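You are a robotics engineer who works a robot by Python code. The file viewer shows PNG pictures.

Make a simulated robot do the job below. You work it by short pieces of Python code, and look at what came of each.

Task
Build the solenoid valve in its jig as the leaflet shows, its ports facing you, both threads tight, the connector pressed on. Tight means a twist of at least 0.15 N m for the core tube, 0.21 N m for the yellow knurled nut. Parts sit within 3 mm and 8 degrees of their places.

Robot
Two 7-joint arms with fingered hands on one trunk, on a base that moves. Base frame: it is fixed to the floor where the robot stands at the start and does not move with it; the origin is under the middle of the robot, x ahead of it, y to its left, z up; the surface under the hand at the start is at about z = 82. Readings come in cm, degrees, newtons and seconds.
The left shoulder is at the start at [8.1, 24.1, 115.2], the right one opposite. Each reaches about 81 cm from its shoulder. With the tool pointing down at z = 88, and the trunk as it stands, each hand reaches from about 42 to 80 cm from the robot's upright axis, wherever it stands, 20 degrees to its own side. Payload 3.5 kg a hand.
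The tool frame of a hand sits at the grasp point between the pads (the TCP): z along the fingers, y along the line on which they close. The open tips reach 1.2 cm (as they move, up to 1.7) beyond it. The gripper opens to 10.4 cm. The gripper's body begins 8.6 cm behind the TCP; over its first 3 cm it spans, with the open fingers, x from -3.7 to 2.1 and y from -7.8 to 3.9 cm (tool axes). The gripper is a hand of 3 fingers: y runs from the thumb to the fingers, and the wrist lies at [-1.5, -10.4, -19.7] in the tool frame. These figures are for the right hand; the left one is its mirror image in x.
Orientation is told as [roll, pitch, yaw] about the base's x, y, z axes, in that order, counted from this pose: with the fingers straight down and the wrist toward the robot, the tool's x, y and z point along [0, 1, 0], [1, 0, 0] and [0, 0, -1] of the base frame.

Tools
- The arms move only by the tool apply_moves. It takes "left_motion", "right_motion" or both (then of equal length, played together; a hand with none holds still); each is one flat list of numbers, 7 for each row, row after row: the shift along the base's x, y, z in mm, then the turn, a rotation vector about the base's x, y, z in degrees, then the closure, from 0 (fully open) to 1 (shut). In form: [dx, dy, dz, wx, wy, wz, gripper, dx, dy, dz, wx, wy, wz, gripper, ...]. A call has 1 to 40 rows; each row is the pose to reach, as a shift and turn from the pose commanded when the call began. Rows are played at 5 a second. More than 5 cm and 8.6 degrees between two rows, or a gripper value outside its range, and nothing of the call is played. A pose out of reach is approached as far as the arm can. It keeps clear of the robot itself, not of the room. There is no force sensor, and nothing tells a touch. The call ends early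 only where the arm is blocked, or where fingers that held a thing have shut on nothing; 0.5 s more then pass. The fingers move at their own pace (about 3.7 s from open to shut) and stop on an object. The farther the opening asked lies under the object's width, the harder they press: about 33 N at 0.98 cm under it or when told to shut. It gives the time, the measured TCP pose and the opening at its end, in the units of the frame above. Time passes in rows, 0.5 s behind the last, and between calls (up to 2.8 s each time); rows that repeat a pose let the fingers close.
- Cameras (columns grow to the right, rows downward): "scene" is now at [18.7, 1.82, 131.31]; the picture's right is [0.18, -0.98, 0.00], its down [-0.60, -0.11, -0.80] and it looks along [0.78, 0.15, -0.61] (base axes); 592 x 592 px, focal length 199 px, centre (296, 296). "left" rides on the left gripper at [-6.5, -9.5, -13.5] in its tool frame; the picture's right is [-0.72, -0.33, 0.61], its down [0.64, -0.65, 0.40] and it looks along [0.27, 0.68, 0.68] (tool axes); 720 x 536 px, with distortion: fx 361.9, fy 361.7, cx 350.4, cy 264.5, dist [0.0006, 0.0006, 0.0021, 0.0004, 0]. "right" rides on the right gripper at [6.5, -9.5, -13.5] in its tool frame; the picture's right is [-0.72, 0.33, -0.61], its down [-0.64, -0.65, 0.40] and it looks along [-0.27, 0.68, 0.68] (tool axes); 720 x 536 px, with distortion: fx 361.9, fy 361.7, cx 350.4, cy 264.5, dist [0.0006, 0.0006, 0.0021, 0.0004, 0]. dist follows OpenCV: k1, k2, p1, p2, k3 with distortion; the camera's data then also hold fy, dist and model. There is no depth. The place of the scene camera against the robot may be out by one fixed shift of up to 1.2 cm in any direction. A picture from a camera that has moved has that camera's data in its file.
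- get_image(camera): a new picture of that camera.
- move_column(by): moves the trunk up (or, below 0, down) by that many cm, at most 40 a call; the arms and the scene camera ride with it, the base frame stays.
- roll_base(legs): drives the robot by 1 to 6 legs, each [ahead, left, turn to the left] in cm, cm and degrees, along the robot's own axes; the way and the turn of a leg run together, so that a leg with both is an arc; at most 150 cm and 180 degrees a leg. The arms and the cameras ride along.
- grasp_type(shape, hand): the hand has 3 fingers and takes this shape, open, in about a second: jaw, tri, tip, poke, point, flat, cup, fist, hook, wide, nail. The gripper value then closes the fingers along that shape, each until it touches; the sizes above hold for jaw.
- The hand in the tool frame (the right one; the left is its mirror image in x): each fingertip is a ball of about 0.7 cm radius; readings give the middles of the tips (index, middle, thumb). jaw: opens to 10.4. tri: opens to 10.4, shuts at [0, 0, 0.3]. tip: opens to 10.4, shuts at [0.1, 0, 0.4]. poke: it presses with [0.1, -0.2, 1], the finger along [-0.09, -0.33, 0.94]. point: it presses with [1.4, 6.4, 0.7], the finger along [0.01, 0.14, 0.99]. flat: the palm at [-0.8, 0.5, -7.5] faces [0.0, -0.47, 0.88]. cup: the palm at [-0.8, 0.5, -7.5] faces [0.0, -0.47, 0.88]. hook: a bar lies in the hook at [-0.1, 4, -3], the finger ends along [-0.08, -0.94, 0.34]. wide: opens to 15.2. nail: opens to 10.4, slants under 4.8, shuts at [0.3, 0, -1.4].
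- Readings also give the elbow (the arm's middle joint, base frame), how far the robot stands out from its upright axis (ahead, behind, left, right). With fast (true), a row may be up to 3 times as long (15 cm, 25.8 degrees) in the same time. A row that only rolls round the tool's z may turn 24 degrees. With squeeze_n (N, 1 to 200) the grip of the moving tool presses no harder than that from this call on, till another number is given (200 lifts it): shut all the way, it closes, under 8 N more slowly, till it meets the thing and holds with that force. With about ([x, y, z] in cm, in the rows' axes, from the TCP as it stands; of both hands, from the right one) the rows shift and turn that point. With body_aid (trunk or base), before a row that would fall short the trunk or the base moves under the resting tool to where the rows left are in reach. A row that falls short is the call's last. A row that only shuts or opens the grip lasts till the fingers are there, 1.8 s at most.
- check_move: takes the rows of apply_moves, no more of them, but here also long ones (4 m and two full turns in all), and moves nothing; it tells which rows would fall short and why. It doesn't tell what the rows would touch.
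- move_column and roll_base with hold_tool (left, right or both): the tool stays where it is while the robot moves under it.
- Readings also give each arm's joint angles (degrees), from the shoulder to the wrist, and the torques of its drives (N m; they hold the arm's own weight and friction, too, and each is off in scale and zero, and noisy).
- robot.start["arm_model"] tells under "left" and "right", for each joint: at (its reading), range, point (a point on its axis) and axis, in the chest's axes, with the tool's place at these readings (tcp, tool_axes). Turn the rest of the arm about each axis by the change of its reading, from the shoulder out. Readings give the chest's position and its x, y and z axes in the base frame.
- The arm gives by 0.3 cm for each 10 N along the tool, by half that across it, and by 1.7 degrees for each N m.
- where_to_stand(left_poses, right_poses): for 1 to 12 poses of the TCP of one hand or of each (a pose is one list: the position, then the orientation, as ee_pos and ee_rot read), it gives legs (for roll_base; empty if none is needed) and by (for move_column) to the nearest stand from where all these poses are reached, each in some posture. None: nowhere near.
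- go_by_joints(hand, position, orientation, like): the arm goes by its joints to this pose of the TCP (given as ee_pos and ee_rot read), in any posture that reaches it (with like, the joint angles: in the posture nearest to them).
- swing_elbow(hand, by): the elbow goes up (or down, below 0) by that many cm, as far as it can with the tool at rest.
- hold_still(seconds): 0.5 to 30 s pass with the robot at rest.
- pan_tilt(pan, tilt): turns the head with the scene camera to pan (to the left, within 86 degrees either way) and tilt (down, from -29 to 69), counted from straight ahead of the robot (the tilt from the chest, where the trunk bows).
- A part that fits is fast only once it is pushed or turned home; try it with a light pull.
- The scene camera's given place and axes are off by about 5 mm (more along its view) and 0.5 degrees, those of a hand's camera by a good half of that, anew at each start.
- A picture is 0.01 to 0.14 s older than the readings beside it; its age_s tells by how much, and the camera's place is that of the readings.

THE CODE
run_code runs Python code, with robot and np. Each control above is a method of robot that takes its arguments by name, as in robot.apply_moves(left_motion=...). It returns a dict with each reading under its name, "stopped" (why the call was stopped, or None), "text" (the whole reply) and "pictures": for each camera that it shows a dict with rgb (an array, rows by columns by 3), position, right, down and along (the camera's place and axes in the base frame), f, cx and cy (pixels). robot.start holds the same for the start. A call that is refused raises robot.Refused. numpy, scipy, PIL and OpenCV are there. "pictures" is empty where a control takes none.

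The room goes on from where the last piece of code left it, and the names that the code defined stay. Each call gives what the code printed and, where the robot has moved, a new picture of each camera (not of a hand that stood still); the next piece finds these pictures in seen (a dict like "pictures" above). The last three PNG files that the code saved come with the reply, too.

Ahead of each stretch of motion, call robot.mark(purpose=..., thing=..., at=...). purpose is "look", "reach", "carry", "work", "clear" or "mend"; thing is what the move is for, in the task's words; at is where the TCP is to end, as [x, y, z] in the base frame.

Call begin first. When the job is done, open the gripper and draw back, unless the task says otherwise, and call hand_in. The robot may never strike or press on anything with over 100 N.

Request:
begin()

```text
The code runs in /workdir/runs/start0.
time: 0.0
left_ee_pos: [50.26, 26.19, 108.26]
left_ee_rot: [-0.1, 0.1, 0.0]
left_gripper_width: 10.37
left_shape: jaw
left_fingertips: [[-0.6, 5.8, 0.31], [1.1, 5.94, 0.37], [-0.02, -5.8, 0.16]]
left_joint angles: [73.7, 43.3, -26.9, 119.1, 55.9, -115.1, 43.4]
left_joint torques: [10.98, 1.68, 4.07, 0.85, -0.35, 0.37, -0.11]
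left_elbow: [29.56, 43.91, 107.56]
right_ee_pos: [54.02, -17.4, 112.74]
right_ee_rot: [0.0, 0.0, 0.0]
right_gripper_width: 10.35
right_shape: jaw
right_fingertips: [[0.64, 5.79, 0.27], [-1.11, 5.94, 0.36], [-0.03, -5.96, 0.17]]
right_joint angles: [91.4, 30.2, -43.0, 105.5, 54.8, -115.1, 50.9]
right_joint torques: [11.86, 1.02, 4.07, 1.84, -0.43, 0.58, -0.2]
right_elbow: [35.38, -37.39, 113.01]
trunk travel left (down, up): [-24.9, 50.5]
robot x, y, heading: [-0.06, -0.05, -0.3]
stands out: [61.6, 24.0, 51.5, 45.0]
chest position: [6.13, 0.08, 115.55]
chest axes: [[0.9852, 0.0, -0.1714], [0.0, 1.0, 0.0], [0.1714, 0.0, 0.9852]]
head pan, tilt: [10.6, 37.3]
at 0 s; pictures: scene, right, left
```

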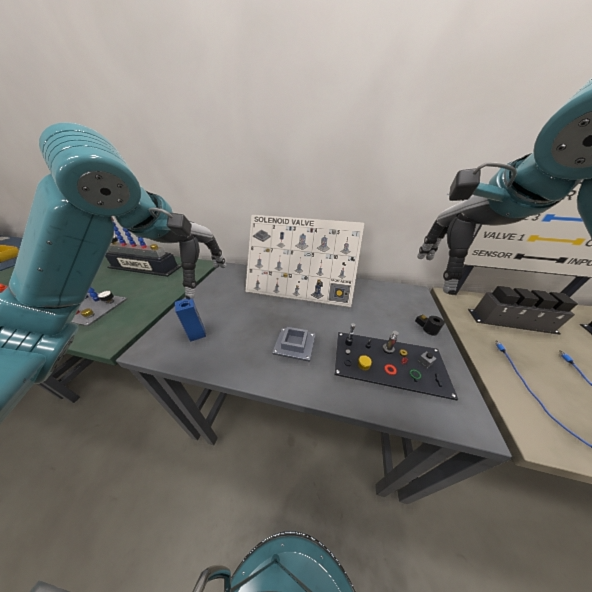

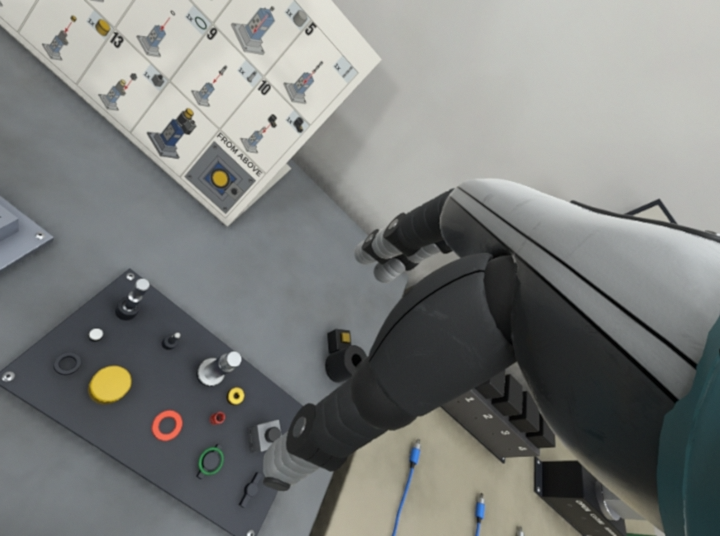

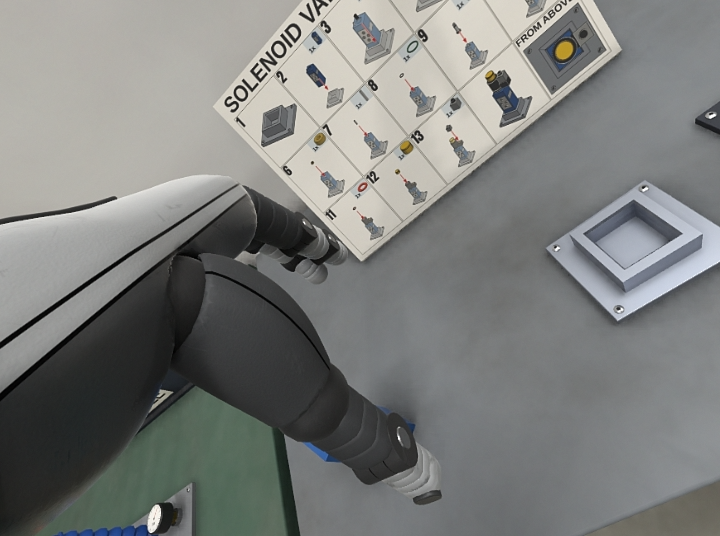

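```python
import cv2, numpy as np
from PIL import Image
print(robot.start.keys())
P=robot.start['pictures']
for k,v in P.items():
    print(k,{a:(b if a!='rgb' else b.shape) for a,b in v.items()})
print(robot.start['arm_model'])
def crop(img,box,s,name):
    x0,y0,x1,y1=box
    c=cv2.resize(np.ascontiguousarray(img[y0:y1,x0:x1]),None,fx=s,fy=s,interpolation=cv2.INTER_CUBIC)
    Image.fromarray(c).save(name)
crop(P['scene']['rgb'],(235,205,375,315),8,'a.png')
crop(P['scene']['rgb'],(260,300,470,410),6,'b.png')
crop(P['left']['rgb'],(200,0,640,280),3,'c.png')
```

```text
dict_keys(['stopped', 'text', 'time', 'left_ee_pos', 'left_ee_rot', 'left_gripper_width', 'left_shape', 'left_fingertips', 'left_joint angles', 'left_joint torques', 'left_elbow', 'right_ee_pos', 'right_ee_rot', 'right_gripper_width', 'right_shape', 'right_fingertips', 'right_joint angles', 'right_joint torques', 'right_elbow', 'trunk travel left (down, up)', 'robot x, y, heading', 'stands out', 'chest position', 'chest axes', 'head pan, tilt', 'pictures', 'arm_model'])
scene {'position': array([ 18.7 ,   1.82, 131.31]), 'right': array([ 0.1831, -0.9831,  0.    ]), 'down': array([-0.5957, -0.111 , -0.7955]), 'along': array([ 0.782 ,  0.1457, -0.6059]), 'f': 199.1, 'cx': 296.0, 'cy': 296.0, 'age_s': 0.035, 'rgb': (592, 592, 3)}
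right {'position': array([ 44.44, -10.9 , 126.18]), 'right': array([ 0.3259, -0.7186,  0.6144]), 'down': array([-0.6531, -0.6409, -0.4033]), 'along': array([ 0.6836, -0.2698, -0.6782]), 'f': 361.9, 'cx': 350.4, 'cy': 264.5, 'fy': 361.7, 'dist': array([0.0006, 0.0006, 0.0021, 0.0004, 0.    ]), 'model': 'radial', 'age_s': 0.039, 'rgb': (536, 720, 3)}
left {'position': array([ 40.76,  19.7 , 121.64]), 'right': array([-0.3264, -0.719 , -0.6137]), 'down': array([-0.6525,  0.6411, -0.404 ]), 'along': array([ 0.6838,  0.2686, -0.6784]), 'f': 361.9, 'cx': 350.4, 'cy': 264.5, 'fy': 361.7, 'dist': array([0.0006, 0.0006, 0.0021, 0.0004, 0.    ]), 'model': 'radial', 'age_s': 0.024, 'rgb': (536, 720, 3)}
{'left': {'at': [73.65, 43.28, -26.93, 119.1, 55.91, -115.14, 43.36], 'range': [[-66.0, 170.0], [-23.0, 147.0], [-147.0, 147.0], [2.0, 144.0], [-164.0, 164.0], [-115.0, 115.0], [-172.0, 172.0]], 'point': [[2.0, 17.35, 0.0], [2.0, 24.05, 0.0], [8.32, 30.25, -1.85], [24.65, 43.78, -3.97], [28.41, 39.5, 3.45], [31.06, 27.74, 18.05], [35.08, 27.74, 14.29]], 'axis': [[0.0, -1.0, 0.0], [0.2814, 0.0, 0.9596], [-0.6986, -0.6856, 0.2049], [0.459, -0.649, -0.6067], [-0.1399, 0.6215, -0.7708], [-0.4693, -0.7271, -0.5011], [-0.7298, -0.0001, 0.6836]], 'slides': [False, False, False, False, False, False, False], 'tcp': [44.73, 26.23, 0.4], 'tool_axes': [[-0.0001, 1.0, 0.0], [0.9852, 0.0001, 0.1714], [0.1714, 0.0001, -0.9852]]}, 'right': {'at': [91.41, 30.17, -43.02, 105.51, 54.84, -115.09, 50.87], 'range': [[-66.0, 170.0], [-23.0, 147.0], [-147.0, 147.0], [2.0, 144.0], [-164.0, 164.0], [-115.0, 115.0], [-172.0, 172.0]], 'point': [[2.0, -17.35, 0.0], [2.0, -24.05, 0.0], [9.82, -28.6, 0.19], [29.0, -37.52, 2.77], [32.37, -32.19, 9.69], [33.92, -18.89, 23.07], [37.93, -18.89, 19.31]], 'axis': [[0.0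, -1.0, 0.0], [0.0247, 0.0, -0.9997], [0.8642, -0.5026, 0.0213], [-0.3842, -0.632, 0.673], [0.0819, 0.7028, 0.7067], [0.5305, -0.631, 0.566], [0.7294, -0.0003, -0.6841]], 'slides': [False, False, False, False, False, False, False], 'tcp': [47.58, -17.39, 5.42], 'tool_axes': [[0.0002, 1.0, -0.0003], [0.9853, -0.0001, 0.1709], [0.1709, -0.0003, -0.9853]]}}
at 0 s; pictures: a.png, b.png, c.png
```

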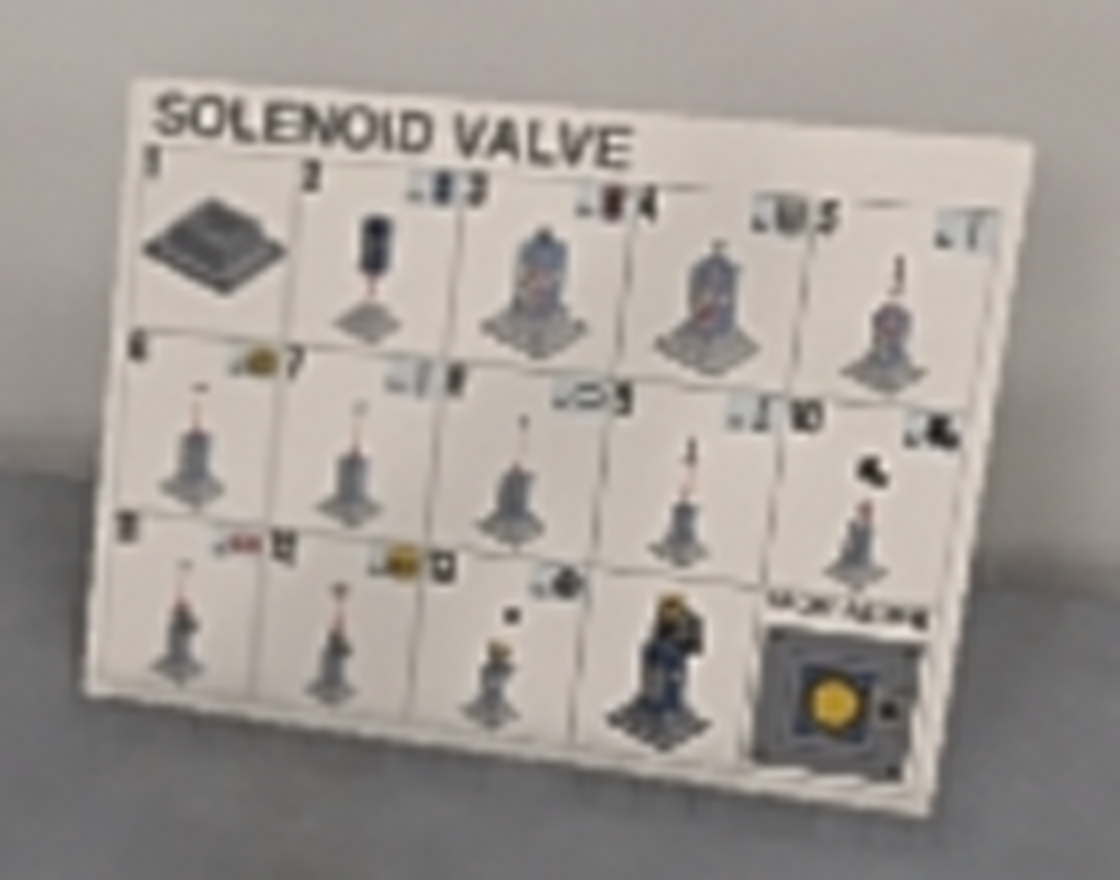

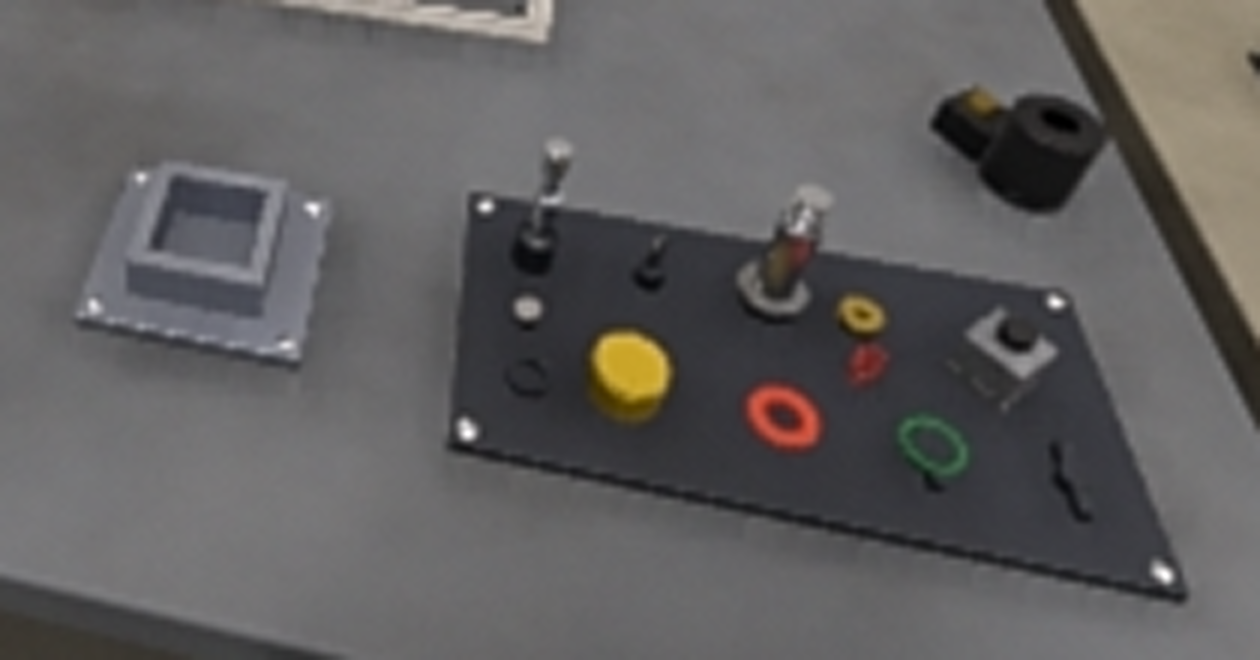

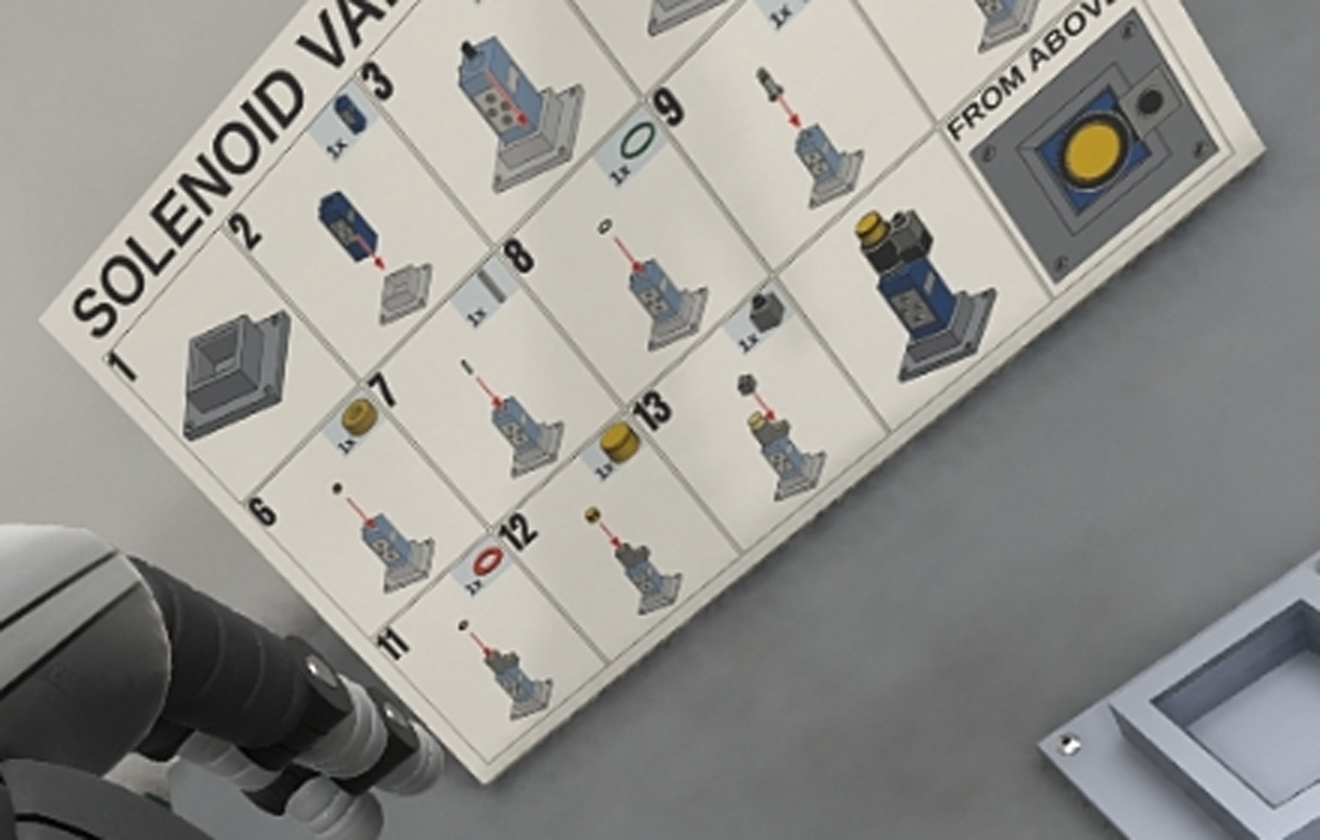

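```python
def ray(cam,u,v):
    fx=cam['f']; fy=cam.get('fy',fx)
    if 'dist' in cam:
        K=np.array([[fx,0,cam['cx']],[0,fy,cam['cy']],[0,0,1]])
        x,y=cv2.undistortPoints(np.array([[[u,v]]],float),K,np.array(cam['dist'],float))[0,0]
    else:
        x=(u-cam['cx'])/fx;y=(v-cam['cy'])/fy
    d=np.array(cam['along'])+x*np.array(cam['right'])+y*np.array(cam['down'])
    return np.array(cam['position'],float),d/np.linalg.norm(d)
def onz(cam,u,v,z):
    o,d=ray(cam,u,v); return o+d*(z-o[2])/d[2]
def proj(cam,p):
    p=np.atleast_2d(np.array(p,float))-cam['position']
    c=np.stack([p@cam['right'],p@cam['down'],p@cam['along']],1)
    fx=cam['f']; fy=cam.get('fy',fx)
    K=np.array([[fx,0,cam['cx']],[0,fy,cam['cy']],[0,0,1]])
    uv,_=cv2.projectPoints(c,np.zeros(3),np.zeros(3),K,np.array(cam.get('dist',np.zeros(5)),float))
    return uv[:,0,:].squeeze()
def tri(obs):
    A=np.zeros((3,3));b=np.zeros(3)
    R=[ray(c,u,v) for c,u,v in obs]
    for o,d in R:
        M=np.eye(3)-np.outer(d,d);A+=M;b+=M@o
    p=np.linalg.solve(A,b)
    return p,[float(np.linalg.norm(np.cross(p-o,d))) for o,d in R]
np.set_printoptions(precision=2,suppress=True)
def avg(camn,n=8):
    ims=[robot.get_image(camera=camn)['pictures'][camn] for i in range(n)]
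    c=dict(ims[-1]); c['rgb']=np.clip(np.mean([i['rgb'].astype(float) for i in ims],0)+.5,0,255).astype(np.uint8)
    return c
S0=avg('scene',4);R0=avg('right',4);L0=avg('left',4)
crop(R0['rgb'],(0,0,400,240),3.5,'a.png')
crop(R0['rgb'],(0,255,380,536),3.7,'b.png')
crop(S0['rgb'],(150,270,240,360),10,'c.png')
print(robot.get_image(camera='scene')['text'])
```

```text
taken
at 0 s; pictures: a.png, b.png, c.png
```

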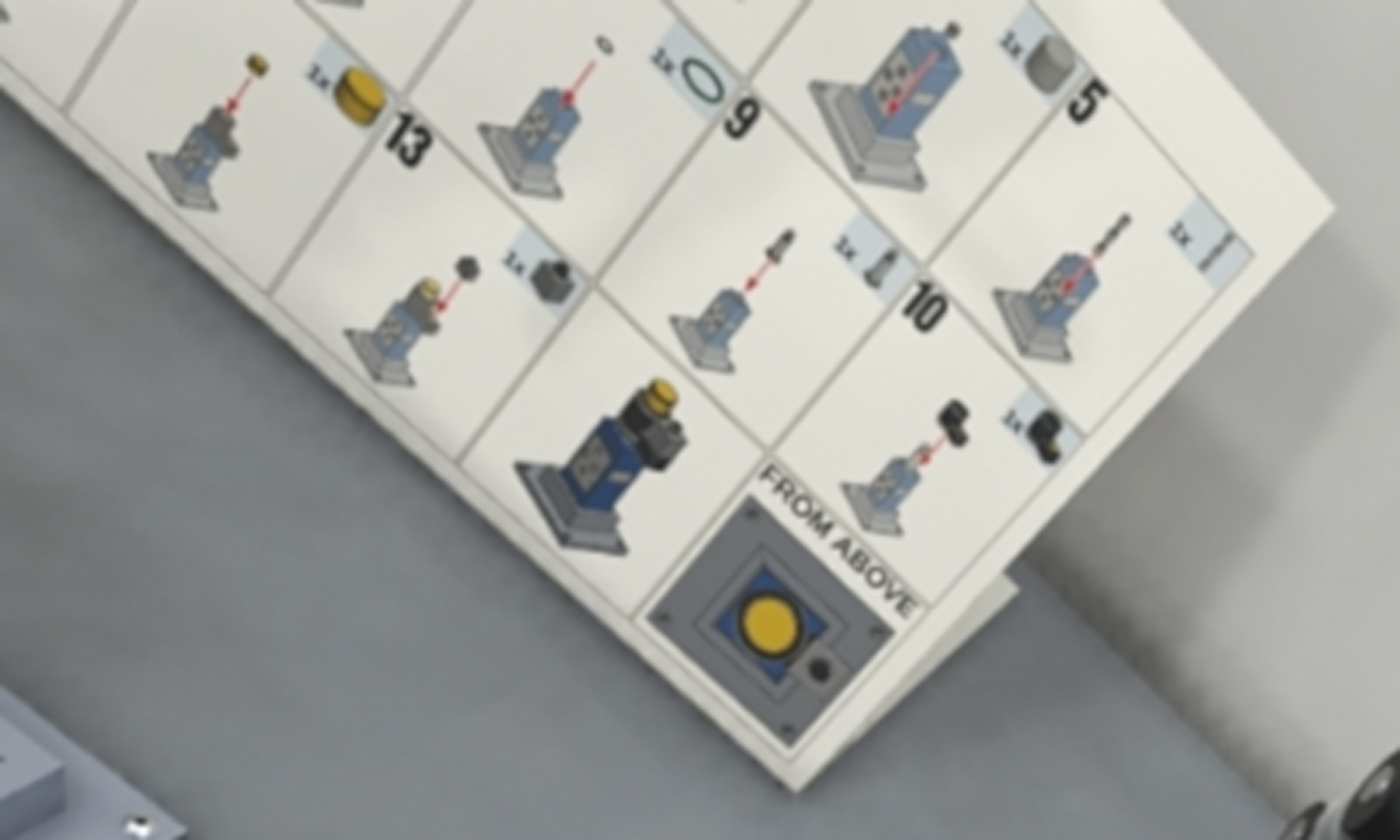

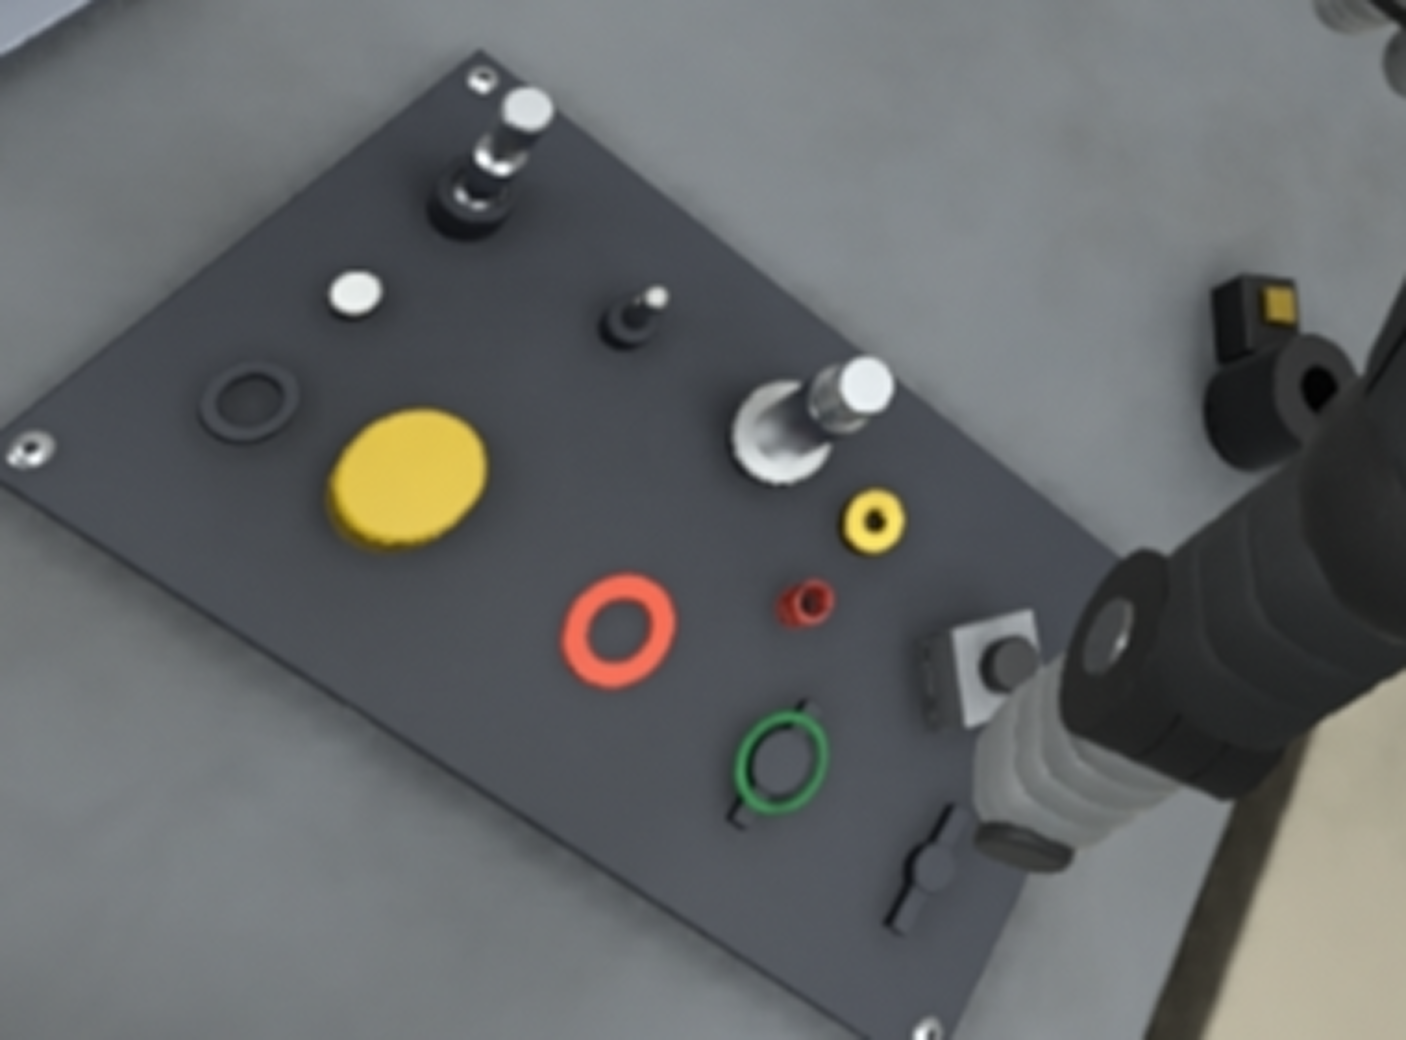

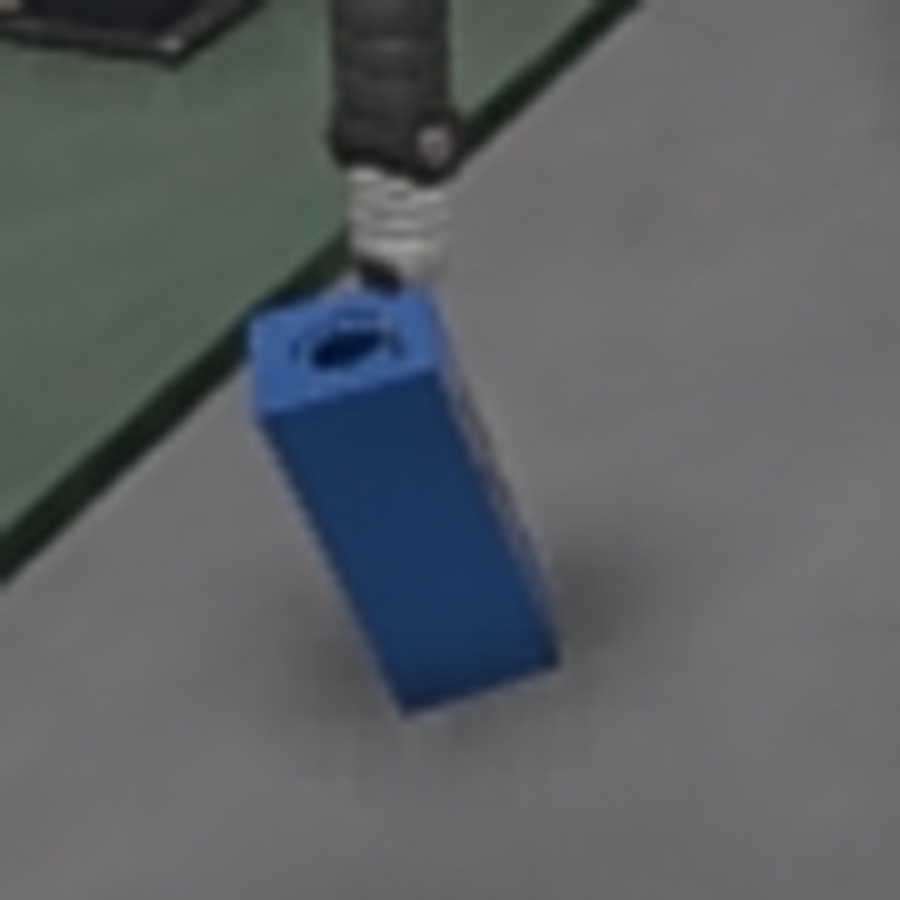

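```python
def grid(img,box,s,name,step=10,pts=None):
    x0,y0,x1,y1=[int(b) for b in box]
    x0=max(x0,0);y0=max(y0,0);x1=min(x1,img.shape[1]);y1=min(y1,img.shape[0])
    c=cv2.resize(np.ascontiguousarray(img[y0:y1,x0:x1]),None,fx=s,fy=s,interpolation=cv2.INTER_CUBIC)
    for x in range((x0+step-1)//step*step,x1,step):
        X=int((x-x0+.5)*s); cv2.line(c,(X,0),(X,8),(255,255,0),1); cv2.putText(c,str(x),(X-12,20),0,0.4,(255,255,0),1)
        for y in range((y0+step-1)//step*step,y1,step):
            Y=int((y-y0+.5)*s); cv2.circle(c,(X,Y),1,(0,255,255),-1)
    for y in range((y0+step-1)//step*step,y1,step):
        Y=int((y-y0+.5)*s); cv2.line(c,(0,Y),(8,Y),(255,255,0),1); cv2.putText(c,str(y),(10,Y+4),0,0.4,(255,255,0),1)
    if pts is not None:
        for p in np.atleast_2d(pts):
            cv2.circle(c,(int(round((p[0]-x0+.5)*s)),int(round((p[1]-y0+.5)*s))),1,(255,0,255),-1)
    if name: Image.fromarray(c).save(name)
    return c
grid(S0['rgb'],(265,315,385,390),11,'a.png')
grid(S0['rgb'],(375,305,470,405),10,'b.png')
grid(L0['rgb'],(530,90,720,330),5,'c.png')
```

```text
at 0 s; pictures: a.png, b.png, c.png
```

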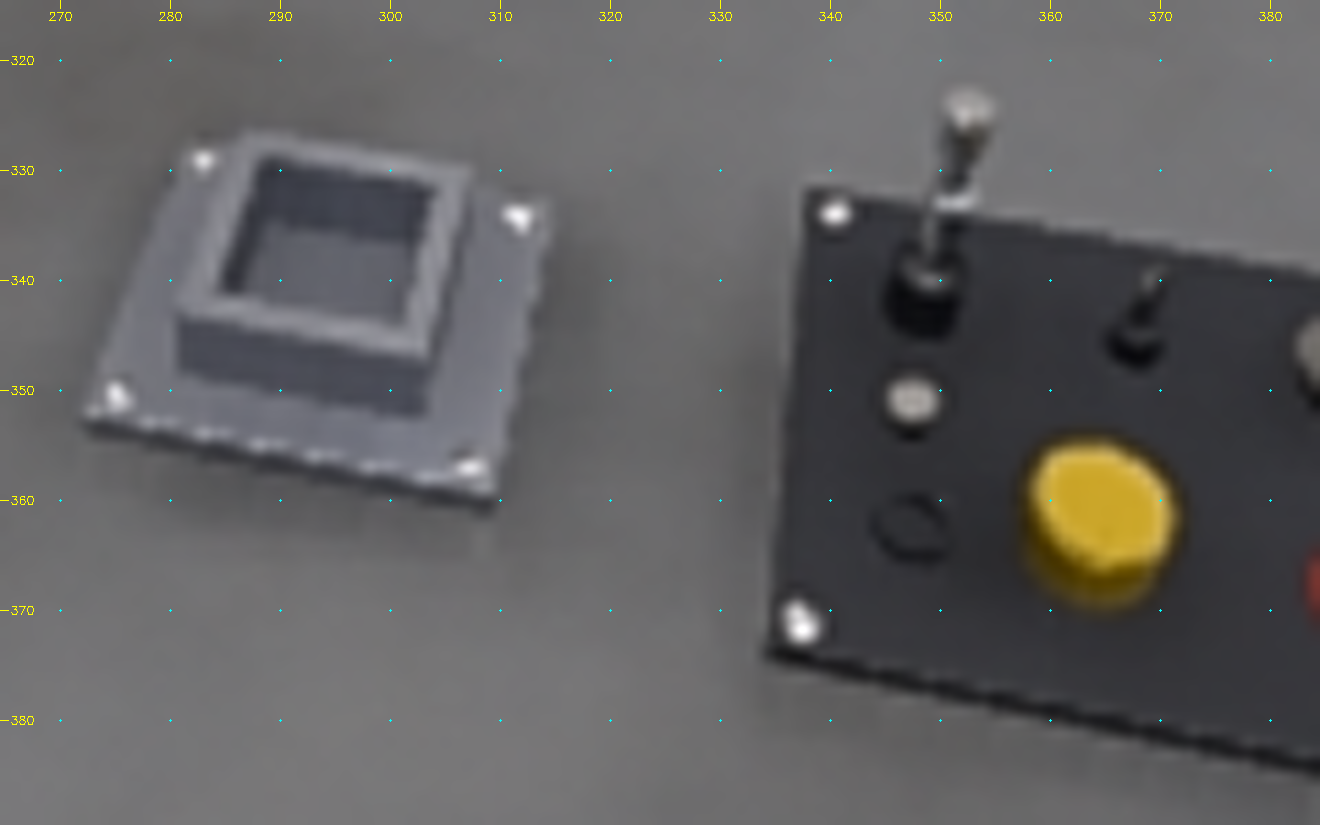

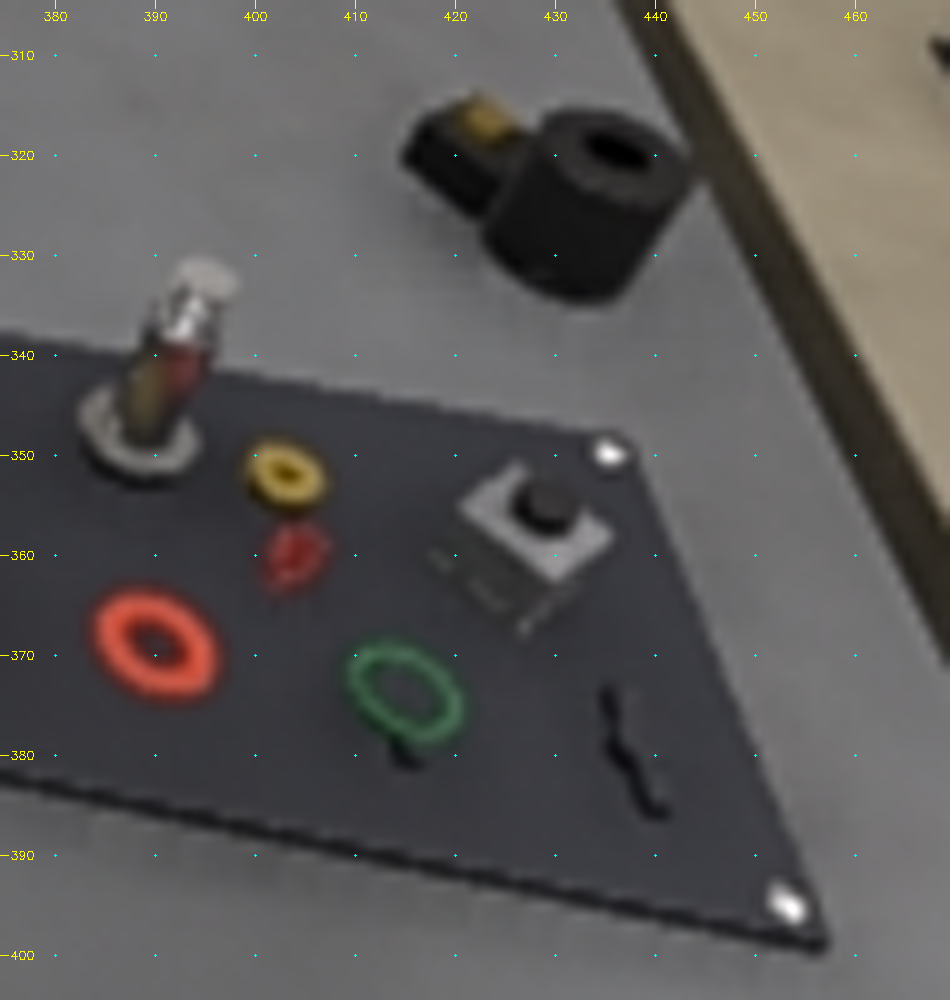

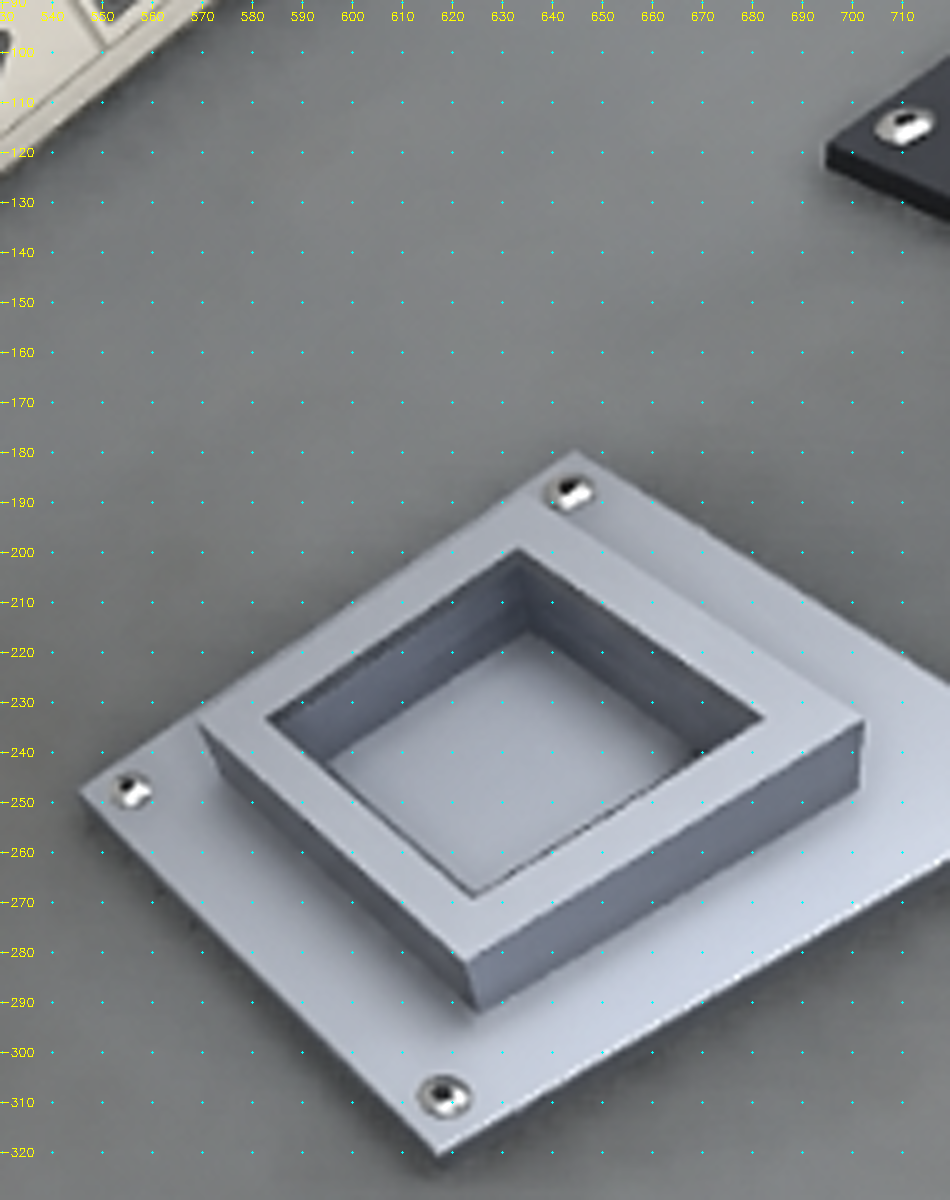

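```python
grid(R0['rgb'],(0,190,200,410),6,'a.png')
grid(R0['rgb'],(140,320,380,536),5.5,'b.png')
grid(S0['rgb'],(165,290,220,350),18,'c.png',step=5)
```

```text
at 0 s; pictures: a.png, b.png, c.png
```

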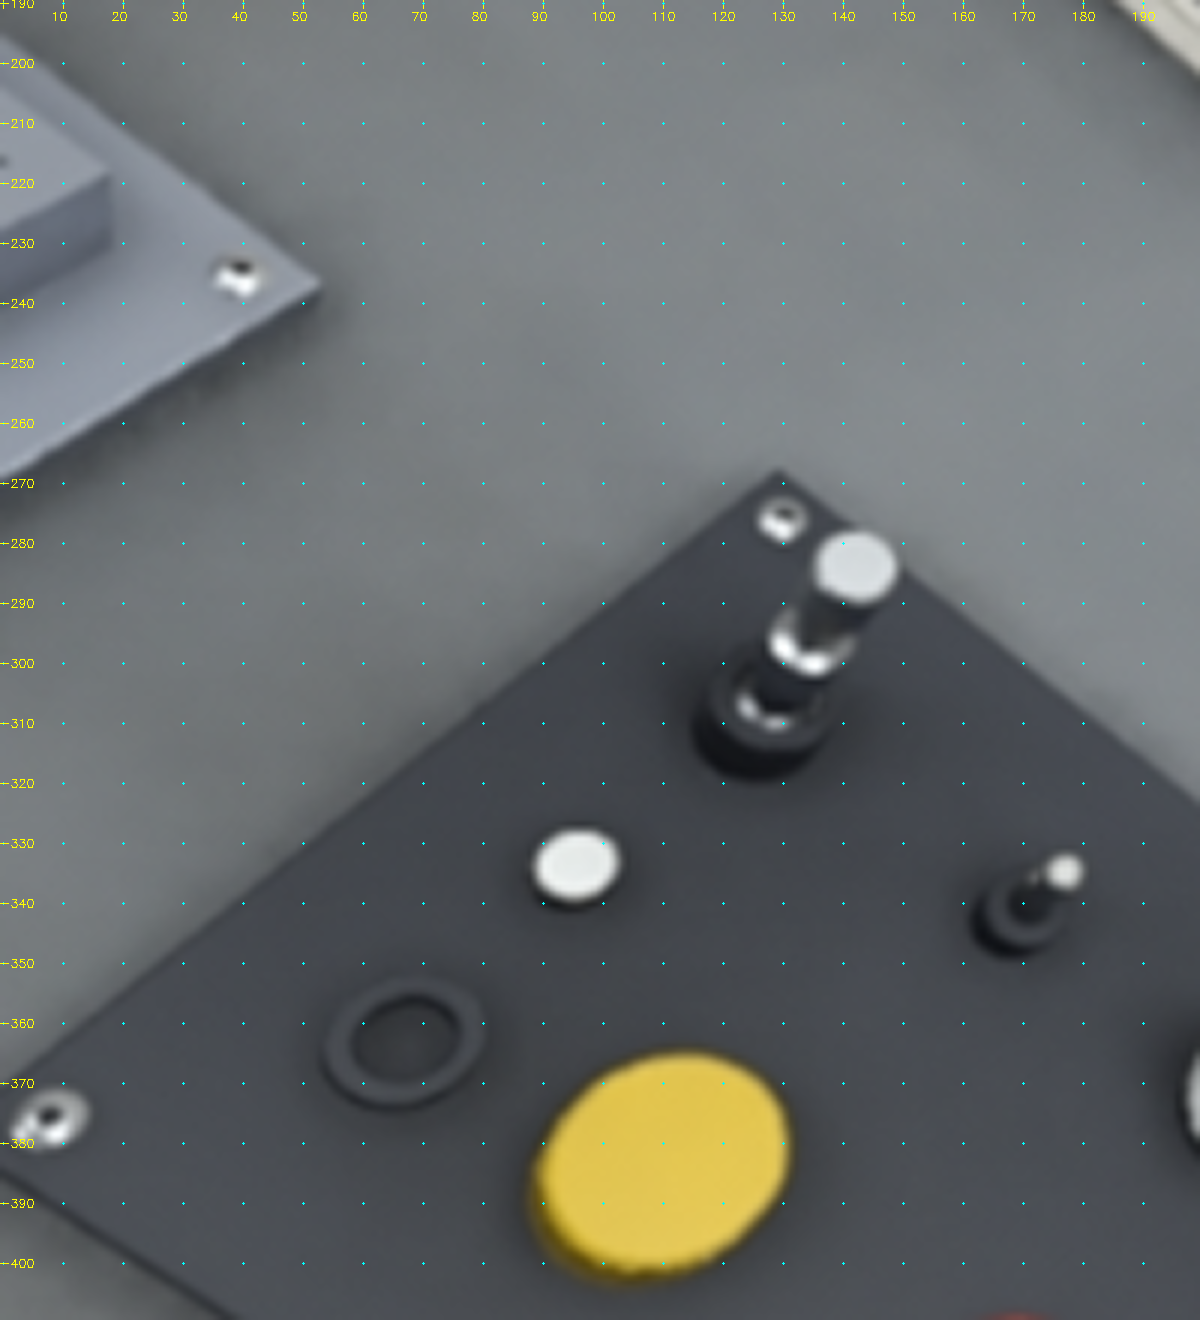

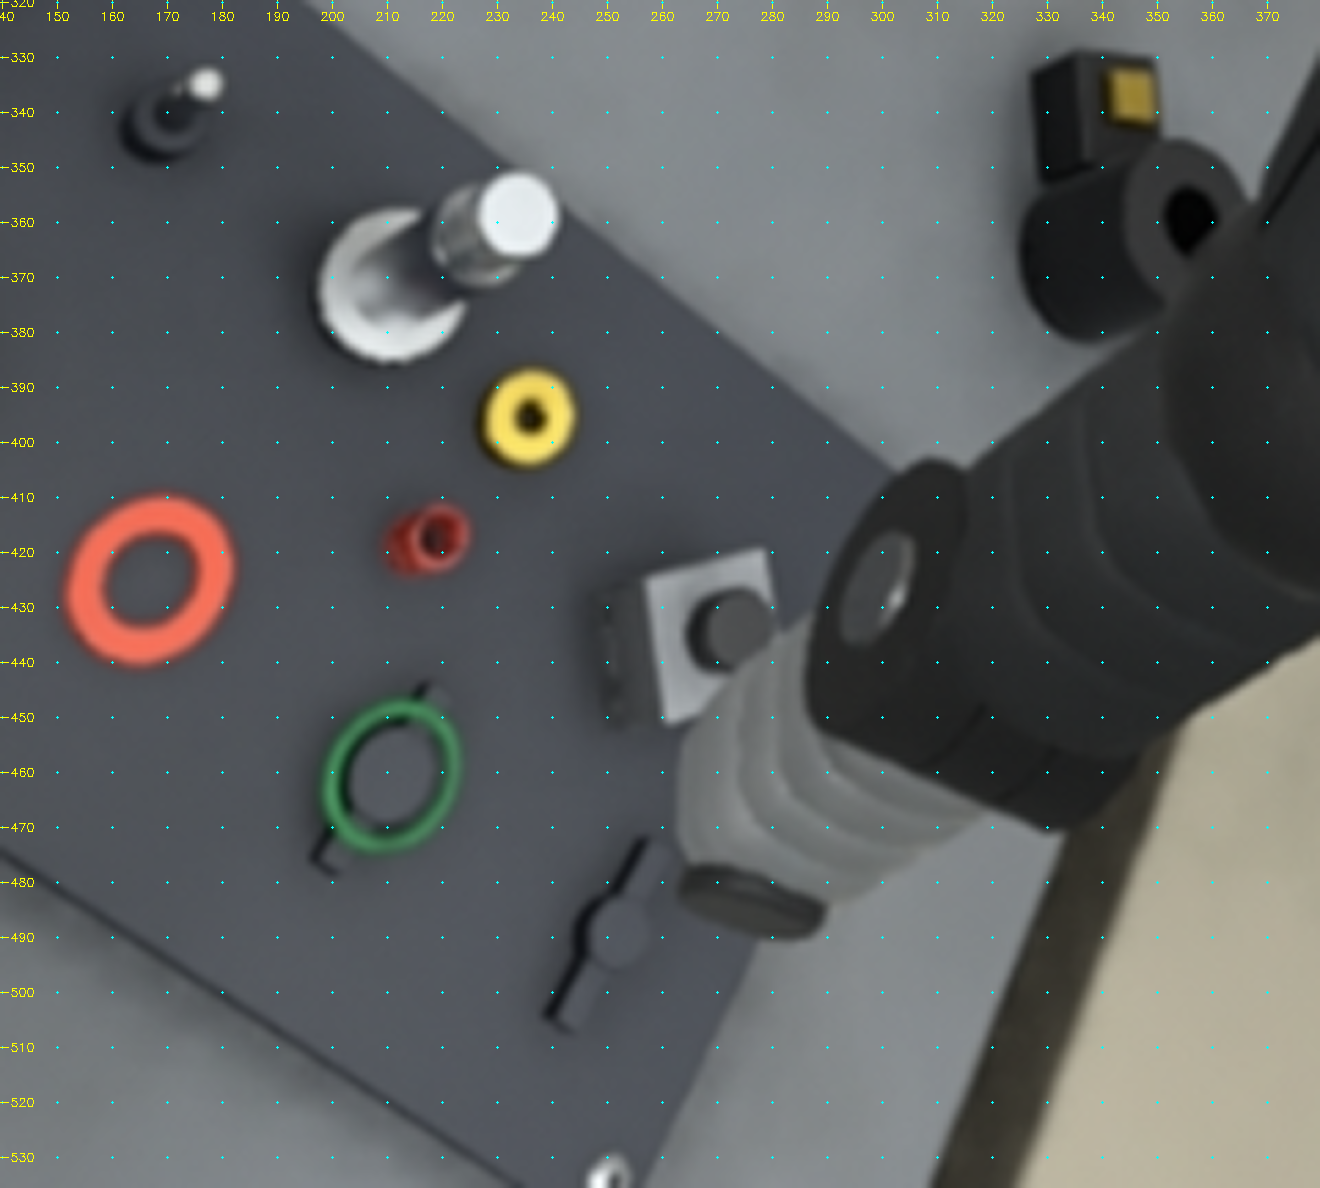

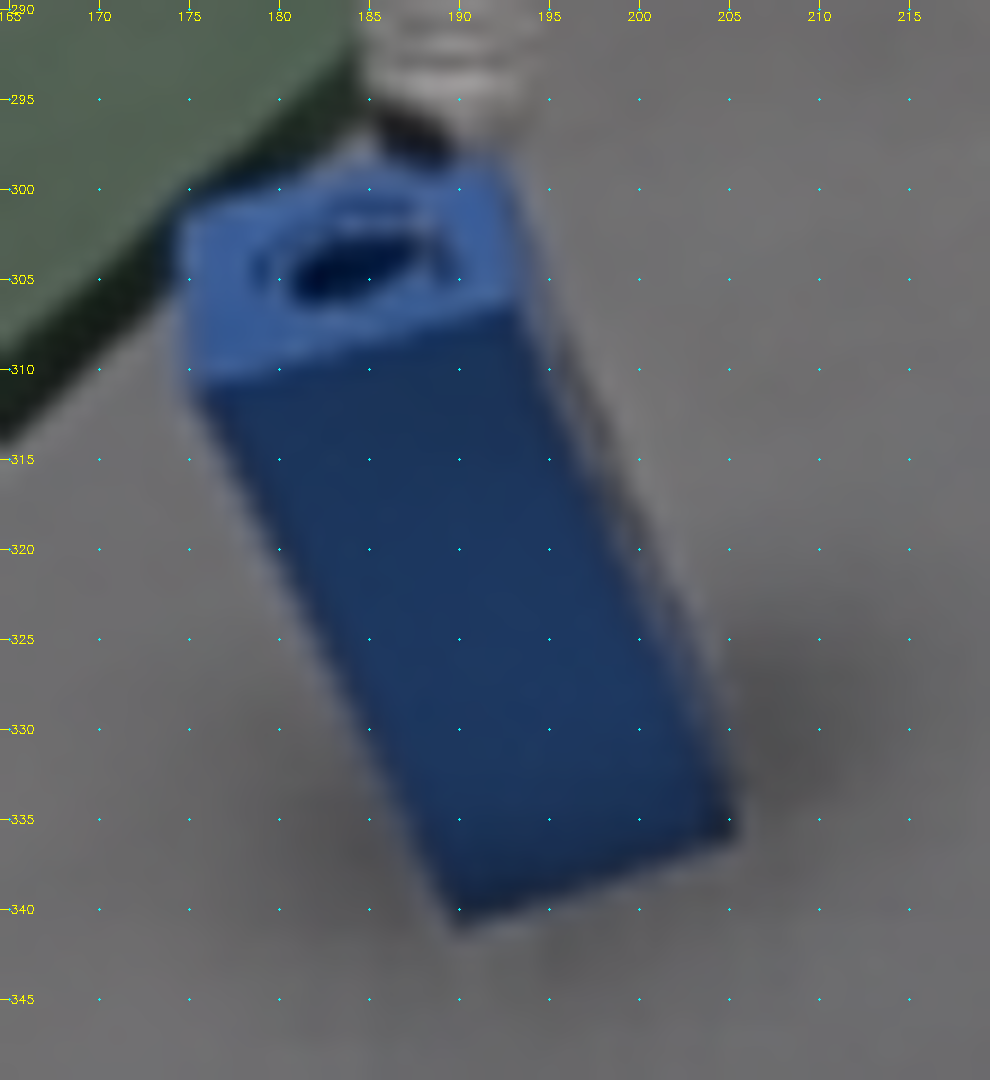

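```python
OBS={
'jigFR':[(S0,311.7,334),(L0,643.3,188),(R0,39.3,235.3)],
'jigFL':[(S0,283,329),(L0,555.7,247.5)],
'jigNL':[(S0,275.3,350.3),(L0,618.3,308.8)],
'trayFL':[(S0,340.5,333.8),(L0,710.5,114.8),(R0,130,276)],
'trayNL':[(S0,337.4,371),(R0,8,376)],
'trayNR':[(S0,453.2,395),(R0,250,534)],
'spool':[(S0,352.6,324.3),(R0,142,283.8)],
'cap':[(S0,347.5,350.8),(R0,95.7,333.5)],
'pin':[(S0,369.8,339.3),(R0,177,334.7)],
'nut':[(S0,364.8,360.4),(R0,110.3,383)],
'tube':[(S0,395,332.4),(R0,234,358.5)],
'bush':[(S0,403.2,351.8),(R0,236,395.4)],
'spring':[(S0,404.7,359),(R0,219.3,417.3)],
'washer':[(S0,390.1,368.8),(R0,166.8,425)],
'oring':[(S0,415,373.8),(R0,211,460.5)],
'conn':[(S0,429.5,354.5),(R0,273.5,434)],
'coil':[(S0,436.2,319.7),(R0,356.3,359.5)],
'coilpin':[(S0,423.3,316.3),(R0,345.5,337)],
}
for k,v in OBS.items():
    print(k,*tri(v))
print(tri(OBS['jigFR'][1:]),tri(OBS['trayFL'][1:]))
for z in (84,84.5,85): print([onz(L0,u,v,z) for u,v in [(582.5,233),(633,199),(682.5,233),(624,269.3)]])
print([onz(S0,u,v,82) for u,v in [(189.8,341.3),(205.5,336)]])
for z in (91,92,93): print([onz(S0,u,v,z) for u,v in [(175.3,311.3),(193.5,306.3),(192,297.5),(174.5,301.5)]])
```

```text
jigFR [60.76  4.12 83.91] [0.7846351241855718, 0.57621771438549, 0.5748976467549635]
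jigFL [59.57 13.62 86.19] [0.17411565261674444, 0.17411565261676437]
jigNL [51.94 13.97 85.62] [0.11520720746456342, 0.11520720746457035]
trayFL [62.78 -4.58 83.71] [0.6058116675776904, 0.5777760162918165, 0.4610694909813392]
trayNL [50.11 -3.88 83.2 ] [0.4221198052417084, 0.4221198052417095]
trayNR [ 48.52 -30.84  83.9 ] [0.17649836167392627, 0.17649836167393088]
spool [59.93 -6.85 91.42] [0.4665840779800485, 0.4665840779800396]
cap [56.31 -6.47 84.35] [0.44505656718276554, 0.4450565671827676]
pin [ 59.69 -12.41  86.75] [0.39588362568012664, 0.39588362568012425]
nut [ 53.1  -10.67  85.58] [0.3518997491094339, 0.3518997491094263]
tube [ 59.12 -17.82  91.42] [0.37989004831875, 0.3798900483187429]
bush [ 58.55 -21.71  84.91] [0.3270097459517433, 0.32700974595175325]
spring [ 55.58 -21.21  85.58] [0.31749738334002664, 0.3174973833400153]
washer [ 52.86 -17.42  84.08] [0.32323713630073586, 0.32323713630072404]
oring [ 52.05 -23.06  84.8 ] [0.25798940605889337, 0.25798940605890347]
conn [ 56.38 -26.66  87.91] [0.23753753437815328, 0.23753753437815625]
coil [ 69.27 -32.16  89.13] [0.2487874710697472, 0.2487874710697452]
coilpin [ 72.29 -30.19  87.34] [0.3688477937082784, 0.3688477937082717]
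(array([60.92,  3.76, 83.03]), [0.30883234368011253, 0.30883234368011353]) (array([62.94, -4.96, 82.95]), [0.3442964253287049, 0.34429642532871846])
[array([60.09, 10.67, 84.  ]), array([59.8 ,  5.48, 84.  ]), array([54.59,  5.73, 84.  ]), array([54.86, 10.95, 84.  ])]
[array([59.83, 10.79, 84.5 ]), array([59.55,  5.67, 84.5 ]), array([54.41,  5.92, 84.5 ]), array([54.67, 11.07, 84.5 ])]
[array([59.57, 10.91, 85.  ]), array([59.29,  5.86, 85.  ]), array([54.22,  6.11, 85.  ]), array([54.49, 11.19, 85.  ])]
[array([53.09, 42.23, 82.  ]), array([55.99, 38.54, 82.  ])]
[array([56.48, 46.13, 91.  ]), array([59.62, 42.07, 91.  ]), array([63.62, 45.19, 91.  ]), array([60.67, 49.49, 91.  ])]
[array([55.55, 45.03, 92.  ]), array([58.61, 41.07, 92.  ]), array([62.51, 44.12, 92.  ]), array([59.63, 48.31, 92.  ])]
[array([54.61, 43.93, 93.  ]), array([57.59, 40.07, 93.  ]), array([61.39, 43.04, 93.  ]), array([58.59, 47.13, 93.  ])]
at 0 s; pictures: none, as the robot has not moved
```

```python
from scipy.spatial.transform import Rotation as Rot
from scipy.optimize import least_squares
AM=robot.start['arm_model']
T0=np.array([[0,1,0],[1,0,0],[0,0,-1]],float).T  # columns: tool axes
def Rtool(rpy): return Rot.from_euler('xyz',rpy,degrees=True).as_matrix()@T0
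def rpy_of(R): return Rot.from_matrix(R@T0.T).as_euler('xyz',degrees=True)
def rod(a,t):
    K=np.array([[0,-a[2],a[1]],[a[2],0,-a[0]],[-a[1],a[0],0]]);return np.eye(3)+np.sin(t)*K+(1-np.cos(t))*K@K
def fk(h,q,full=False):
    m=AM[h];R=np.eye(3);t=np.zeros(3);pts=[]
    for i in range(7):
        a=np.array(m['axis'][i]);a=a/np.linalg.norm(a);p=np.array(m['point'][i])
        pts.append(R@p+t)
        Ri=rod(a,np.radians(q[i]-m['at'][i]));ti=p-Ri@p
        t=R@ti+t;R=R@Ri
    P_=R@np.array(m['tcp'])+t;A=R@np.array(m['tool_axes']).T
    return (P_,A,pts) if full else (P_,A)
CP=np.array(robot.start['chest position']);CA=np.array(robot.start['chest axes']).T
def ik(h,p,rpy,cp=CP,ca=CA,q0=None):
    m=AM[h];lo,hi=np.array(m['range']).T
    pt=ca.T@(np.array(p)-cp);Rt=ca.T@Rtool(rpy)
    q0=np.clip(np.array(m['at'] if q0 is None else q0,float),lo+.5,hi-.5)
    def f(q):
        P_,A=fk(h,q)
        return np.r_[P_-pt,Rot.from_matrix(A@Rt.T).as_rotvec()*20,(q-q0)*0.001]
    s=least_squares(f,q0,bounds=(lo,hi),max_nfev=60)
    return s.x,np.linalg.norm(s.fun[:6])
def yawrange(h,p,cp,y0):
    out=[]
    q00,e=ik(h,p,[0,0,y0],cp)
    if e>.1: return None
    for sg in(-1,1):
        q=q00;y=y0
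        while abs(y-y0)<200:
            q2,e=ik(h,p,[0,0,y+sg*10],cp,q0=q)
            if e>.1:break
            q=q2;y+=sg*10
        out.append(y)
    return out
import time
t=time.time()
for dx,dy,dz in [(0,0,0),(0,0,10),(8,0,0),(8,0,10),(8,0,18),(12,0,15)]:
    cp=CP+[dx,dy,dz]
    print((dx,dy,dz),'R jig97',yawrange('right',[57,8.3,97],cp,30),'R jig108',yawrange('right',[57,8.3,108],cp,30),'coil',yawrange('right',[70,-33,86],cp,0),'oring',yawrange('right',[52,-23,85],cp,0),'L body',yawrange('left',[57,42,92],cp,20),'L jig',yawrange('left',[57,8.3,97],cp,-20))
print(time.time()-t)
print([onz(S0,u,v,82) for u,v in [(117,361),(512,457),(430,288),(245,292),(352,307)]])
```

```text
(0, 0, 0) R jig97 [-40, 100] R jig108 [-40, 100] coil [-70, 40] oring [-120, 200] L body [-90, 150] L jig [-130, 110]
(0, 0, 10) R jig97 [-40, 100] R jig108 [-40, 100] coil [-50, 20] oring [-140, 190] L body [-80, 140] L jig [-130, 70]
(8, 0, 0) R jig97 [-60, 150] R jig108 [-60, 140] coil [-110, 80] oring [-90, 200] L body [-180, 160] L jig [-220, 130]
(8, 0, 10) R jig97 [-60, 140] R jig108 [-60, 150] coil [-100, 60] oring [-100, 200] L body [-180, 150] L jig [-220, 120]
(8, 0, 18) R jig97 [-50, 130] R jig108 [-60, 150] coil [-80, 40] oring [-200, 200] L body [-120, 180] L jig [-220, 70]
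(12, 0, 15) R jig97 [-60, 160] R jig108 [-70, 170] coil [-110, 70] oring [-120, 200] L body [-180, 140] L jig [-220, 60]
25.934515714645386
[array([42.79, 58.4 , 82.  ]), array([ 38.4 , -38.07,  82.  ]), array([ 98.53, -42.13,  82.  ]), array([81.15, 35.23, 82.  ]), array([79.45, -8.57, 82.  ])]
at 0 s; pictures: none, as the robot has not moved
```

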